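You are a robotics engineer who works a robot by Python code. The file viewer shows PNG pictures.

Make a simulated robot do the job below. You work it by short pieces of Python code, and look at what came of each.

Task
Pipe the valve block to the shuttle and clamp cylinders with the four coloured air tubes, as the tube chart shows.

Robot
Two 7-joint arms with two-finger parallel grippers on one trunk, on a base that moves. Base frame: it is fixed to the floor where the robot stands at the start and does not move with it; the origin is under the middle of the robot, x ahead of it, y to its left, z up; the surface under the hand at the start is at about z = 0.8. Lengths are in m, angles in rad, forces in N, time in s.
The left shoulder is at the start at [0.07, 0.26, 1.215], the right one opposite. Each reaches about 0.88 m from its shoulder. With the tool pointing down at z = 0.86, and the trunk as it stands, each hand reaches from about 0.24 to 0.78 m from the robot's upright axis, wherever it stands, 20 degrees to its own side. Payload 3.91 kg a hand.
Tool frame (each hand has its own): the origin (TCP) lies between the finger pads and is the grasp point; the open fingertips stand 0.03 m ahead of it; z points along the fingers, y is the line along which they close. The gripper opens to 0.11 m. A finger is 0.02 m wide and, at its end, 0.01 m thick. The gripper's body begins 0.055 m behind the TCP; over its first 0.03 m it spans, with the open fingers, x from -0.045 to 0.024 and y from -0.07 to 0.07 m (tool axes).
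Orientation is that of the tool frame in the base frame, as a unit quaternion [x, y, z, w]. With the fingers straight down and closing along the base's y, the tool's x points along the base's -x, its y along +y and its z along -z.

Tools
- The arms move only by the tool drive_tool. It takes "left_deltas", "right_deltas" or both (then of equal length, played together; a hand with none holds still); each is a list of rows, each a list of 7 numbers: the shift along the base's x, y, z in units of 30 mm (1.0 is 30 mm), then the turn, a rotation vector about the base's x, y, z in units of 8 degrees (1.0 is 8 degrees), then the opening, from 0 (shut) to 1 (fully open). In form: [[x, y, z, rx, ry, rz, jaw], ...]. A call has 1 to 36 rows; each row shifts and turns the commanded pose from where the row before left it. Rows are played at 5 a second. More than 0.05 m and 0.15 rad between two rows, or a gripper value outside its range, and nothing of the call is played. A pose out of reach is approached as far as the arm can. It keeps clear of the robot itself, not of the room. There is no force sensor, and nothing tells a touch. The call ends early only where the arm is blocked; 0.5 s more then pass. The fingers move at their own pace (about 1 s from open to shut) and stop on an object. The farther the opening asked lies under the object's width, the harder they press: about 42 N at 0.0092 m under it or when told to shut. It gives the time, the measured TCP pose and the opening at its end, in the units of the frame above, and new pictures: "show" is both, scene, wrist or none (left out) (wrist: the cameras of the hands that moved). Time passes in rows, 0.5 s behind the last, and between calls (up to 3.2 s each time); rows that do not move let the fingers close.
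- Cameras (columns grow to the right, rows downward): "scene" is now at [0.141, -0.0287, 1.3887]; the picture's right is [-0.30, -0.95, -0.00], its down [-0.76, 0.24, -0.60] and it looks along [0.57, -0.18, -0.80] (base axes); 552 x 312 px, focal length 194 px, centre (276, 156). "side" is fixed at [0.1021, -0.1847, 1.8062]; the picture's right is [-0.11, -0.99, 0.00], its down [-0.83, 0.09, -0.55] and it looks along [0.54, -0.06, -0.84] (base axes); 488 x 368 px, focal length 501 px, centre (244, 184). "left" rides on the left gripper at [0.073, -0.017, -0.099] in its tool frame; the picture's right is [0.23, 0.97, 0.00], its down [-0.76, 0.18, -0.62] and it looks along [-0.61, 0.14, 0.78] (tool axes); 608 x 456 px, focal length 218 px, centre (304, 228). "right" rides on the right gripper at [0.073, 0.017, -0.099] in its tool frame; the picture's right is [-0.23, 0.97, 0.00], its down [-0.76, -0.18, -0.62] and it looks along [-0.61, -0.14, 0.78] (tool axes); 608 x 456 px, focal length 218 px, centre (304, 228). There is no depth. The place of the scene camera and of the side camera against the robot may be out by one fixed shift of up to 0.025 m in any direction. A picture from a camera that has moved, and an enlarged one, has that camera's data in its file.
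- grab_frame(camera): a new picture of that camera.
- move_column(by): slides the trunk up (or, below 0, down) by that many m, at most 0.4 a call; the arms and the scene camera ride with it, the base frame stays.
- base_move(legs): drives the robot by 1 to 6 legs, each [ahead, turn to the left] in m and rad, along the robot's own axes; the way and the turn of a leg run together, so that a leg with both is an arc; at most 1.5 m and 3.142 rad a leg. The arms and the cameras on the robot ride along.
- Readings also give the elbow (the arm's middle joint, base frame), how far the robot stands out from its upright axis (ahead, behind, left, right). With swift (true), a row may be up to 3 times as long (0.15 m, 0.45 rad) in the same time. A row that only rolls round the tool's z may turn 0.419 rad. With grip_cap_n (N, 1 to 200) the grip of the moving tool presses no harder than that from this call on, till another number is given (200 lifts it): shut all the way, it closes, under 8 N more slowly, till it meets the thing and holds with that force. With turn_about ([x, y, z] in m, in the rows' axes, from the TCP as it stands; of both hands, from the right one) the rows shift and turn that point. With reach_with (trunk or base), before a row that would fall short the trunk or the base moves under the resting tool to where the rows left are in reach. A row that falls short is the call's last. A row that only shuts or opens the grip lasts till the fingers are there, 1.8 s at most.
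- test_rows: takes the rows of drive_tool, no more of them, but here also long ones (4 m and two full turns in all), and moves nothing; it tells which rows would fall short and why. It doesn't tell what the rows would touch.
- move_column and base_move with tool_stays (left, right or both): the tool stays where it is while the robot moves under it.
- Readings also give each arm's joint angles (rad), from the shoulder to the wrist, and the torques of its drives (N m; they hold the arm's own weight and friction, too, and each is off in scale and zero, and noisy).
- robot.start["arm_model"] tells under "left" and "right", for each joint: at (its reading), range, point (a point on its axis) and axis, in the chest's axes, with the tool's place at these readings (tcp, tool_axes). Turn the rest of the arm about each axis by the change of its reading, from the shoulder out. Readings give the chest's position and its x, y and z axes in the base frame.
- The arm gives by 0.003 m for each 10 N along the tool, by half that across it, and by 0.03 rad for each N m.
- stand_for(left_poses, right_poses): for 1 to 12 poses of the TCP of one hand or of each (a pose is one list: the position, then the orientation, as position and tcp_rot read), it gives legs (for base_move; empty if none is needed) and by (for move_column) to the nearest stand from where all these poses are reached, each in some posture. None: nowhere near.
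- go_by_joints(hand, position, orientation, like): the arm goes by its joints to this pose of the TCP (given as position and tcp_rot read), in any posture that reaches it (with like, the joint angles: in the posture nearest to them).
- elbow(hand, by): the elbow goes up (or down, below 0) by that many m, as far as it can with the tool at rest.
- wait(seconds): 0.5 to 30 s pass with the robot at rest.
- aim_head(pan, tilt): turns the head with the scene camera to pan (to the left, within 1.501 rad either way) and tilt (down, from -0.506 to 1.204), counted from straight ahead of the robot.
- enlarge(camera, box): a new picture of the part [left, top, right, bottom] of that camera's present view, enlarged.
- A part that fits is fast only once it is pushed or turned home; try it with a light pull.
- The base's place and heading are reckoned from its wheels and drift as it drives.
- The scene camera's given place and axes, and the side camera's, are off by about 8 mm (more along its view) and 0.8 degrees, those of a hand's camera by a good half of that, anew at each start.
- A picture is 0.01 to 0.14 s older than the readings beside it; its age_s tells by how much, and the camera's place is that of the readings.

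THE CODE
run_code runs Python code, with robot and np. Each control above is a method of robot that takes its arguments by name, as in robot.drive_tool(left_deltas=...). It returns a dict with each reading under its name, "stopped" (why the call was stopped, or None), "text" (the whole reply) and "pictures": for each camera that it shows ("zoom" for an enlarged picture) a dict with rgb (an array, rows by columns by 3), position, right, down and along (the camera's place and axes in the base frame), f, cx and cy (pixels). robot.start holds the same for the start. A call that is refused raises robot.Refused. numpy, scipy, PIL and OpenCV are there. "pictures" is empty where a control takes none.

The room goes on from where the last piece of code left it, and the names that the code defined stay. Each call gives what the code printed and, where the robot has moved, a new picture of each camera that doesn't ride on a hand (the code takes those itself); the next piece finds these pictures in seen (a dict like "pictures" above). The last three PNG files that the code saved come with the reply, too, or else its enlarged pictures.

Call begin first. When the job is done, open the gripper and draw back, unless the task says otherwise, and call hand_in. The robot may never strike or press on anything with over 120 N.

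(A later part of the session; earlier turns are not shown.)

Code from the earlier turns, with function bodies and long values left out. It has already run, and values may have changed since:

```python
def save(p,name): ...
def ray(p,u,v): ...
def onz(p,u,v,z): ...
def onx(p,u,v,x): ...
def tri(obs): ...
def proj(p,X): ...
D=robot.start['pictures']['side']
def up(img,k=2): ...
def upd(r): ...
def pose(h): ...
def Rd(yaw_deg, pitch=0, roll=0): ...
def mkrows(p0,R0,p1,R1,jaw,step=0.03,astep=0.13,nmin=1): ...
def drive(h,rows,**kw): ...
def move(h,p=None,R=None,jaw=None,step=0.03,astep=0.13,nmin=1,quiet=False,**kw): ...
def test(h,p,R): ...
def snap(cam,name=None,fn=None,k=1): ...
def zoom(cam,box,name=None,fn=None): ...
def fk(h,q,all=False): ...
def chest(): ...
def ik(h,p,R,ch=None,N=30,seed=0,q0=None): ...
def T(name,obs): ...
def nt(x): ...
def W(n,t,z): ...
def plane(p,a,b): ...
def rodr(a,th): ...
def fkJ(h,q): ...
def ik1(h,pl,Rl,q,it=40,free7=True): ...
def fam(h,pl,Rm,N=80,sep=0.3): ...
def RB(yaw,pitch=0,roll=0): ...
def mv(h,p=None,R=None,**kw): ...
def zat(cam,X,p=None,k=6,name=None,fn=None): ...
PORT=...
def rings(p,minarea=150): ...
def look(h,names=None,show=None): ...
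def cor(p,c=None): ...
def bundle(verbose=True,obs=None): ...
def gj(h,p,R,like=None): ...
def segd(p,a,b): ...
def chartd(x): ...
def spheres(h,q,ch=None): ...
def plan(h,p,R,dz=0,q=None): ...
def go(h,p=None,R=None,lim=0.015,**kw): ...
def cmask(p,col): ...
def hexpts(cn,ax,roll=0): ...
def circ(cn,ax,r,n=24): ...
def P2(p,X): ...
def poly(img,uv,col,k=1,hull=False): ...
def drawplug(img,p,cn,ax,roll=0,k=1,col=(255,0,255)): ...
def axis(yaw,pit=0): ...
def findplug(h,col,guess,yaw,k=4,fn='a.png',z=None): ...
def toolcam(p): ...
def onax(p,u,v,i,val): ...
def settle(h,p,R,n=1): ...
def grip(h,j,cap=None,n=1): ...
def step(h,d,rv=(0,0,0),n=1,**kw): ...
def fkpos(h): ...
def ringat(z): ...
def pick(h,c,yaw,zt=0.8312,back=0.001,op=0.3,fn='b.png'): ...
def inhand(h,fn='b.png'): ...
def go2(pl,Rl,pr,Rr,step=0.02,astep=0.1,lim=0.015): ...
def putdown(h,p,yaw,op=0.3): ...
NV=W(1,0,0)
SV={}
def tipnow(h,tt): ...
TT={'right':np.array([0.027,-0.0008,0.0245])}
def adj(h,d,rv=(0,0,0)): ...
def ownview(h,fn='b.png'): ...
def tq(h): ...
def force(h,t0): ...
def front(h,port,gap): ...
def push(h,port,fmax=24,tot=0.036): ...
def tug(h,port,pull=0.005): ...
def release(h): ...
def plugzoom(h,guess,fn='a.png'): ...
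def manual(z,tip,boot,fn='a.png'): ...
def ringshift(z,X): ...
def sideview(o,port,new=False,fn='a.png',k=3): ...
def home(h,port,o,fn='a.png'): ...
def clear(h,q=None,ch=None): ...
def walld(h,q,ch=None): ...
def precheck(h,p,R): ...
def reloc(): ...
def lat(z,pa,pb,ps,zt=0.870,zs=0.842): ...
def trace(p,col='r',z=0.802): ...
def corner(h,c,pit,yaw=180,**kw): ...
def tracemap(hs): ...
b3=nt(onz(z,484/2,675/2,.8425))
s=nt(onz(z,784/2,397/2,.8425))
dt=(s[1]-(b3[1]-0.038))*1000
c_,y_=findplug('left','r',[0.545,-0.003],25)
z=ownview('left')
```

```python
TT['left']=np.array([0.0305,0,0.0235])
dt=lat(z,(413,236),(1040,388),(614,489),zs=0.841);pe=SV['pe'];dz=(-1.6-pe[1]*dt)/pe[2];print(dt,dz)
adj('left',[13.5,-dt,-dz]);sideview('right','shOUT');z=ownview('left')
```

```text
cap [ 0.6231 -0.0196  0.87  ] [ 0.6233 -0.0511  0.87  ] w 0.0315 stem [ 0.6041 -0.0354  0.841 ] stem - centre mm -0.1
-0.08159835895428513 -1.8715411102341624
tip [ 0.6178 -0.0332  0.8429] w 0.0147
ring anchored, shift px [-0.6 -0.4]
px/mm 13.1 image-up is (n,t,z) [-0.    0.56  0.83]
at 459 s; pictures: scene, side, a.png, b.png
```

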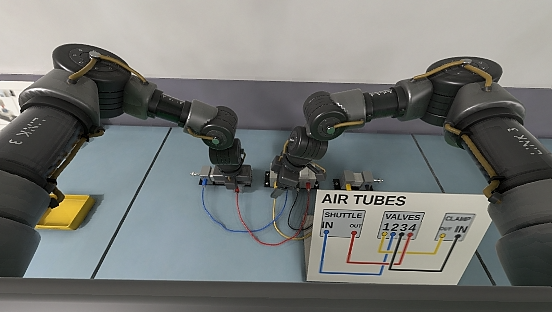

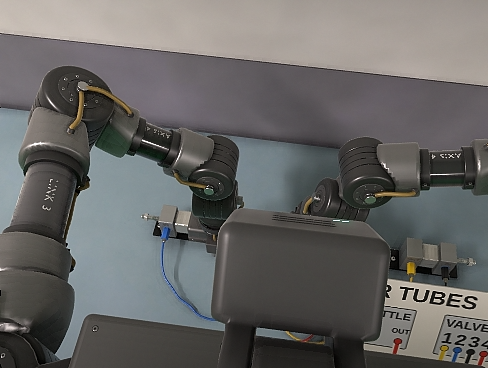

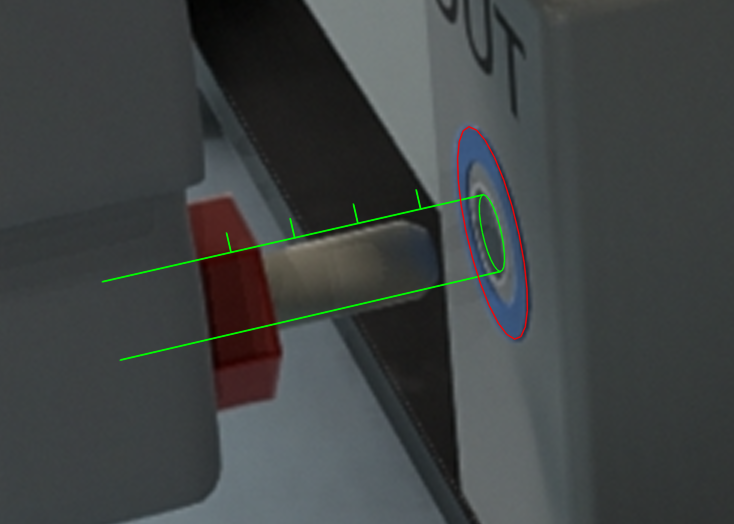

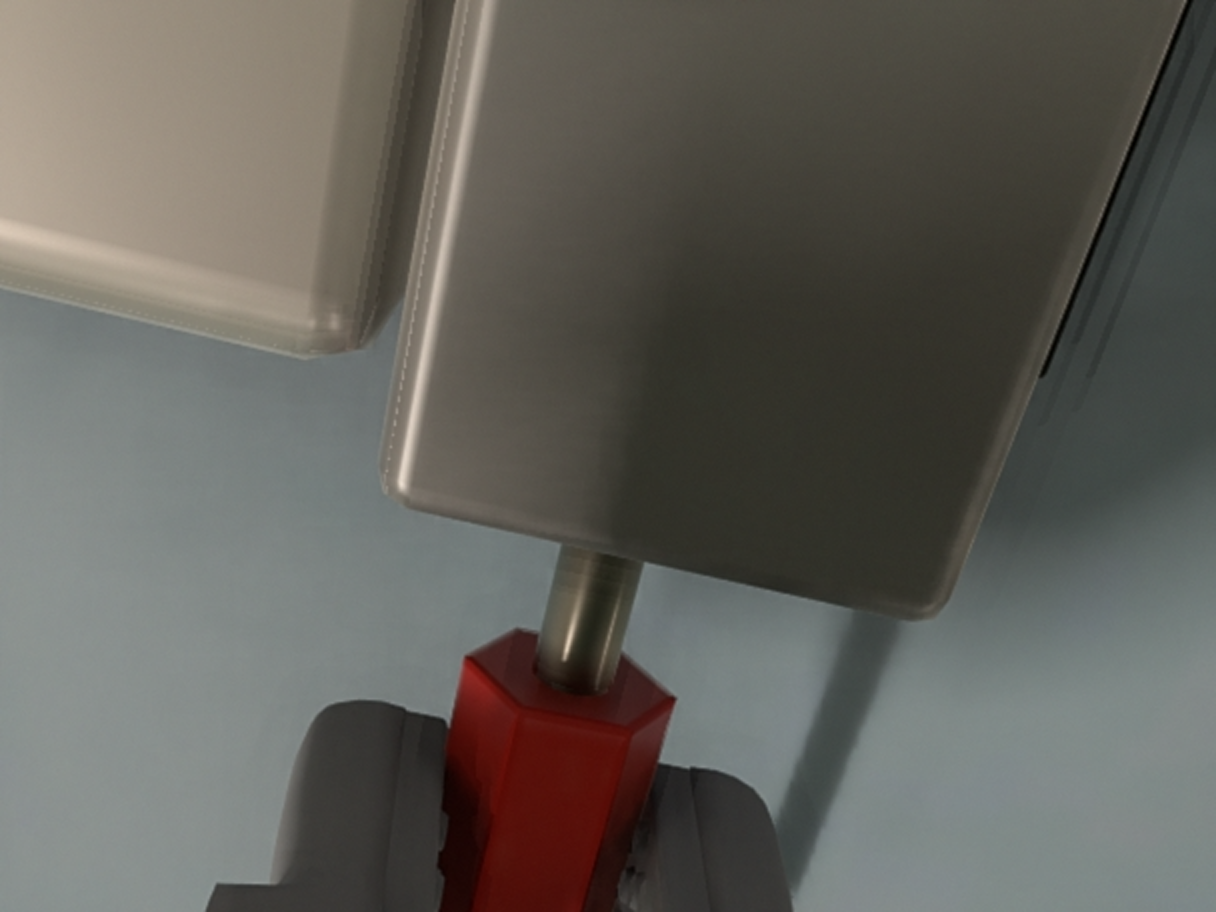

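```python
dt=lat(z,(376,502),(943,626),(614,489));dz=(-0.5-pe[1]*dt)/pe[2]
adj('left',[0,-dt,-dz])
home('left','shOUT','right')
```

```text
cap [ 0.6229 -0.0177  0.87  ] [ 0.6231 -0.0492  0.87  ] w 0.0315 stem [ 0.6171 -0.0332  0.842 ] stem - centre mm 0.2
tip [ 0.6177 -0.0324  0.8435] w 0.0147
cmd 3 depth -2.2 lag 0.0 dt -1.0 dz 0.8 [ 2.3 -1.2 -4.6] 0.0147
cmd 6 depth 1.2 lag -0.3 dt 0.1 dz -1.0 [ 2.2 -0.7 -4.5] 0.0147
cmd 9 depth 1.2 lag 2.6 dt -0.3 dz 0.7 [ 3.4 -2.  -2.7] 0.0147
cmd 12 depth 4.8 lag 2.1 dt -0.4 dz -0.3 [ 8.5 -2.1 -0.3] 0.0147
cmd 15 depth 7.9 lag 2.0 dt -0.5 dz 0.0 [ 7.7 -1.3  2. ] 0.0147
cmd 18 depth 8.7 lag 4.2 dt -0.0 dz -1.1 [13.6 -3.6 -2.2] 0.0147
cmd 21 depth 10.6 lag 5.3 dt 0.5 dz 0.1 [18.2 -3.5 -3.7] 0.0147
cmd 24 depth 14.3 lag 4.5 dt -0.8 dz -0.9 [17.9 -1.8  2.1] 0.0147
cmd 27 depth 14.3 lag 7.6 dt -0.9 dz -0.9 [24.2 -2.2  0.9] 0.0147
tug -7.6 depth 14.3 [ 2.8 -1.3  3.4]
tug -4.0 depth 14.4 [-4.9 -1.6  4.8]
tug 4.0 depth 14.4 [ 1.5 -1.7  2.9]
left width 0.0264 [ 0.6068 -0.0327  0.8686]
ring not seen, old anchor
px/mm 13.1 image-up is (n,t,z) [-0.    0.56  0.83]
at 468 s; pictures: scene, side, a.png
```

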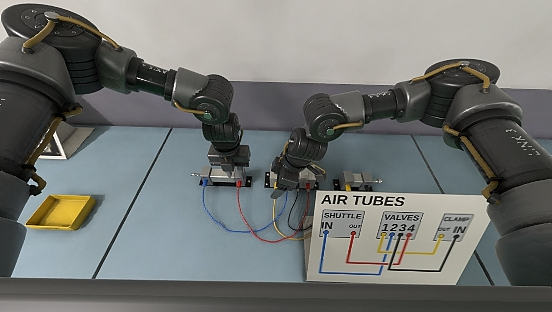

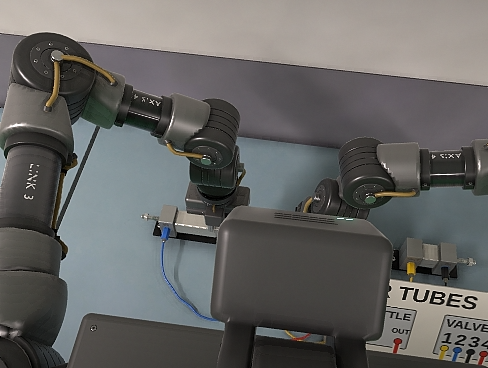

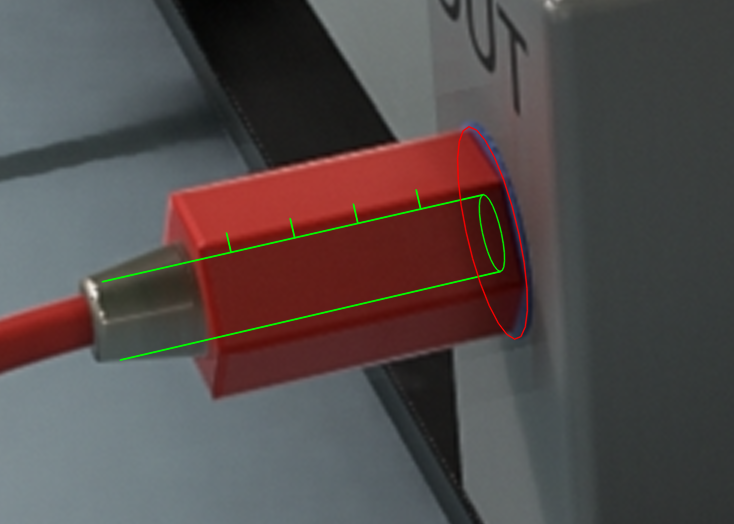

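```python
go('left',[0.62,0.10,1.0],RB(200))
go('left',[0.60,0.30,1.08],RB(200),jaw=1.0)
ims=[]
def strip(names,k=3):
    p=cor(snap('right'));X=np.mean([PORT[n] for n in names],0)-NV*0.012;return zat('right',X,p,k)['rgb'][::-1,::-1]
go('right',[0.60,-0.20,0.96],RB(70),jaw=1.0)
go('right',[0.615,-0.225,0.96],RB(35));save(np.ascontiguousarray(strip(['p1','p2','p3','p4'],2.6)),'a.png')
go('right',[0.62,-0.46,0.96],RB(20));save(np.ascontiguousarray(strip(['clOUT','clIN'],3)),'b.png')
go('right',[0.62,-0.30,0.98],RB(50))
go('right',[0.60,-0.03,0.97],RB(50));save(np.ascontiguousarray(strip(['shIN','shOUT'],3)),'c.png')
```

```text
left nt [0.6196 0.0986 0.9994] err [-0.4 -1.4 -0.6] rerr [-0.24  0.33 -0.33] w 0.0264 q [ 1.84  0.6  -2.08  1.95 -1.16  0.09  0.06]
left nt [0.6007 0.3011 1.0806] err [0.7 1.1 0.6] rerr [-0.    0.11  0.13] w 0.1098 q [ 2.13  1.02 -2.2   1.83 -1.36  0.24 -0.5 ]
right nt [ 0.5978 -0.1992  0.9594] err [-2.2  0.8 -0.6] rerr [-0.11  0.2  -0.39] w 0.11 q [ 1.64  0.08 -1.89  1.77 -1.25  0.01  2.05]
right nt [ 0.6158 -0.2253  0.9597] err [ 0.8 -0.3 -0.3] rerr [ 0.15 -0.21  0.12] w 0.11 q [ 1.66  0.15 -1.92  1.77 -1.22  0.02  2.59]
    chart 0.042 cam wall 0.246 body
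right nt [ 0.6184 -0.4575  0.9587] err [-1.6  2.5 -1.3] rerr [0.11 0.   0.47] w 0.11 q [ 1.72  0.73 -2.02  1.96 -1.21 -0.02  2.44]
    chart 0.040 cam wall 0.249 j5
right nt [ 0.6226 -0.3007  0.9791] err [ 2.6 -0.7 -0.9] rerr [ 0.03 -0.11 -0.25] w 0.11 q [ 1.73  0.34 -1.95  1.9  -1.21  0.03  2.26]
    chart 0.059 cam wall 0.234 body
right nt [ 0.5973 -0.0327  0.9715] err [-2.7 -2.7  1.5] rerr [ 0.03 -0.11 -0.25] w 0.11 q [ 1.67 -0.37 -1.9   1.24 -1.25  0.2   2.35]
at 481 s; pictures: scene, side, a.png, b.png, c.png
```

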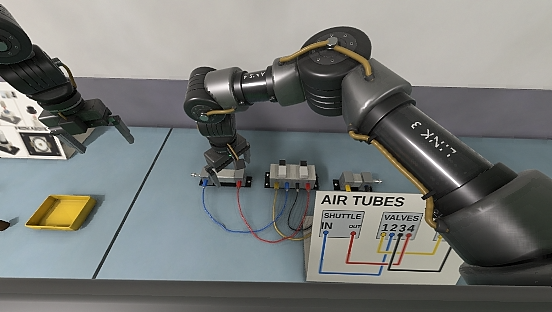

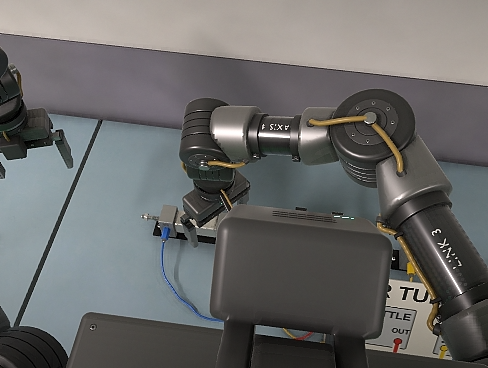

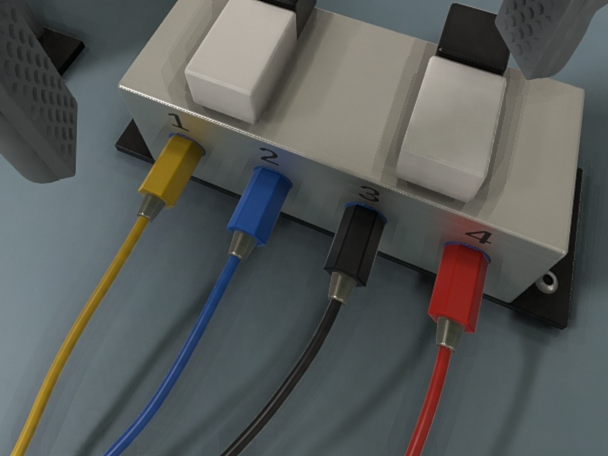

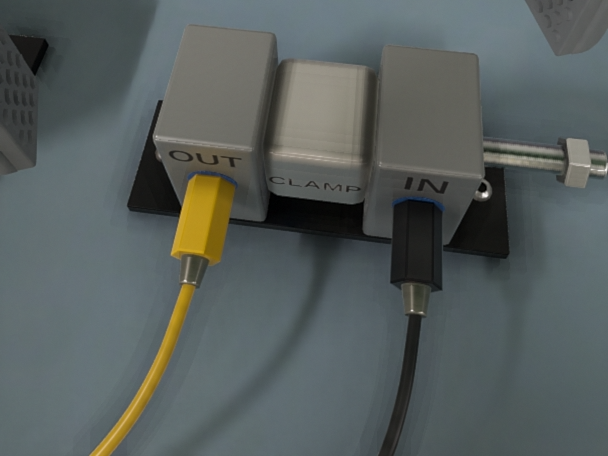

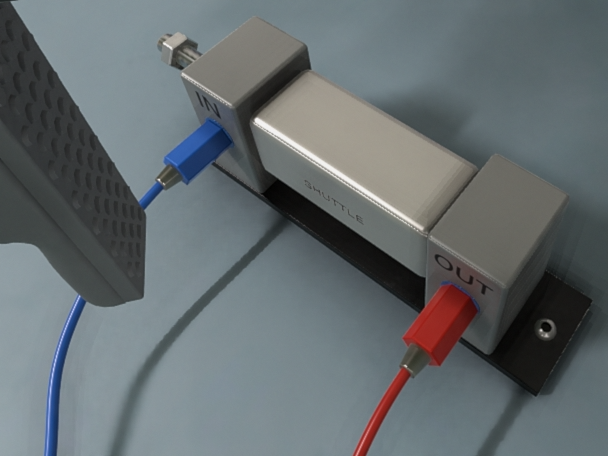

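```python
go('right',[0.63,-0.20,1.05],RB(90))
go('right',[0.64,-0.50,1.12],RB(150))
upd(robot.move_column(by=0.11))
print(nt(pose('left')[0]),nt(pose('right')[0]))
r=upd(robot.base_move(legs=[[-0.22,0]]));print(r['robot x, y, heading'],r['left_width'],r['right_width'])
upd(robot.aim_head(pan=-0.1,tilt=0.8))
zoom('scene',[130,90,450,270],fn='a.png')
d=snap('side');save(np.hstack([D['rgb'],d['rgb']]),'b.png')
```

```text
right nt [ 0.6306 -0.2003  1.0504] err [ 0.6 -0.3  0.4] rerr [-0.14  0.18  0.41] w 0.11 q [ 1.88  0.08 -1.91  1.73 -1.22  0.26  1.66]
right nt [ 0.6411 -0.4947  1.1199] err [ 1.1  5.3 -0.1] rerr [ 0.38 -0.28 -0.08] w 0.11 q [ 2.19  0.76 -2.17  1.94 -1.26  0.35  0.08]
[0.6002 0.3005 1.1885] [ 0.6392 -0.4947  1.2281]
[-0.1309, -0.1475, -0.236] 0.1098 0.11
at 491 s; pictures: scene, side, a.png, b.png
```

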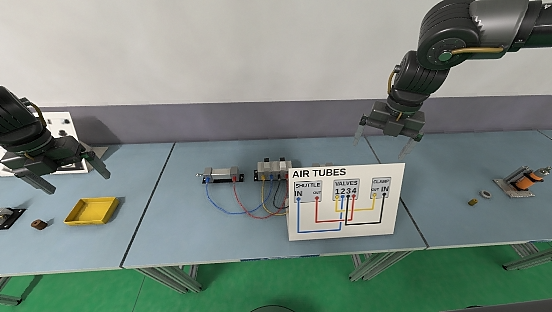

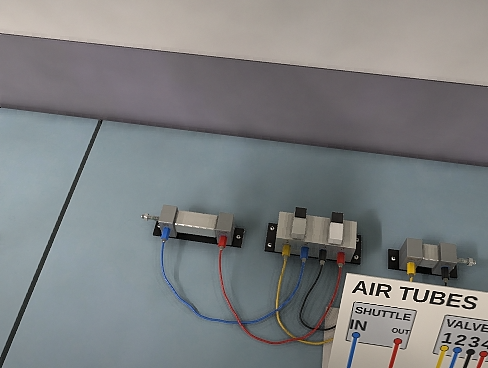

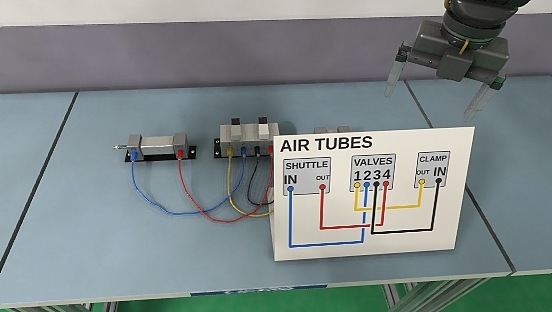

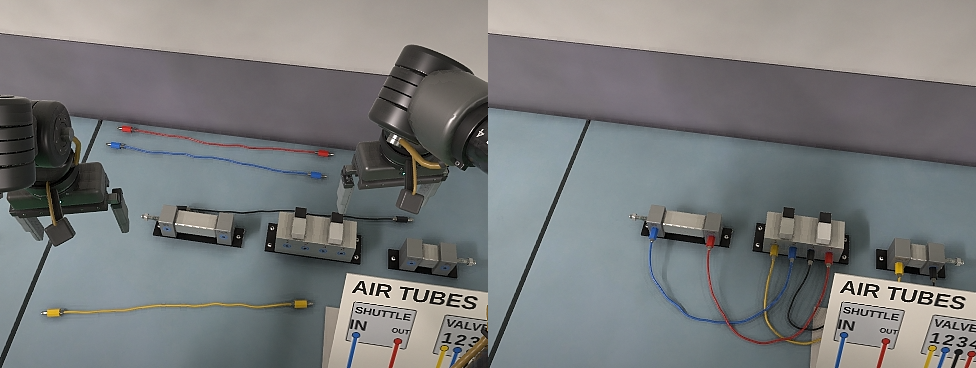

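Request:
hand_in()

```text
Handed in.
```

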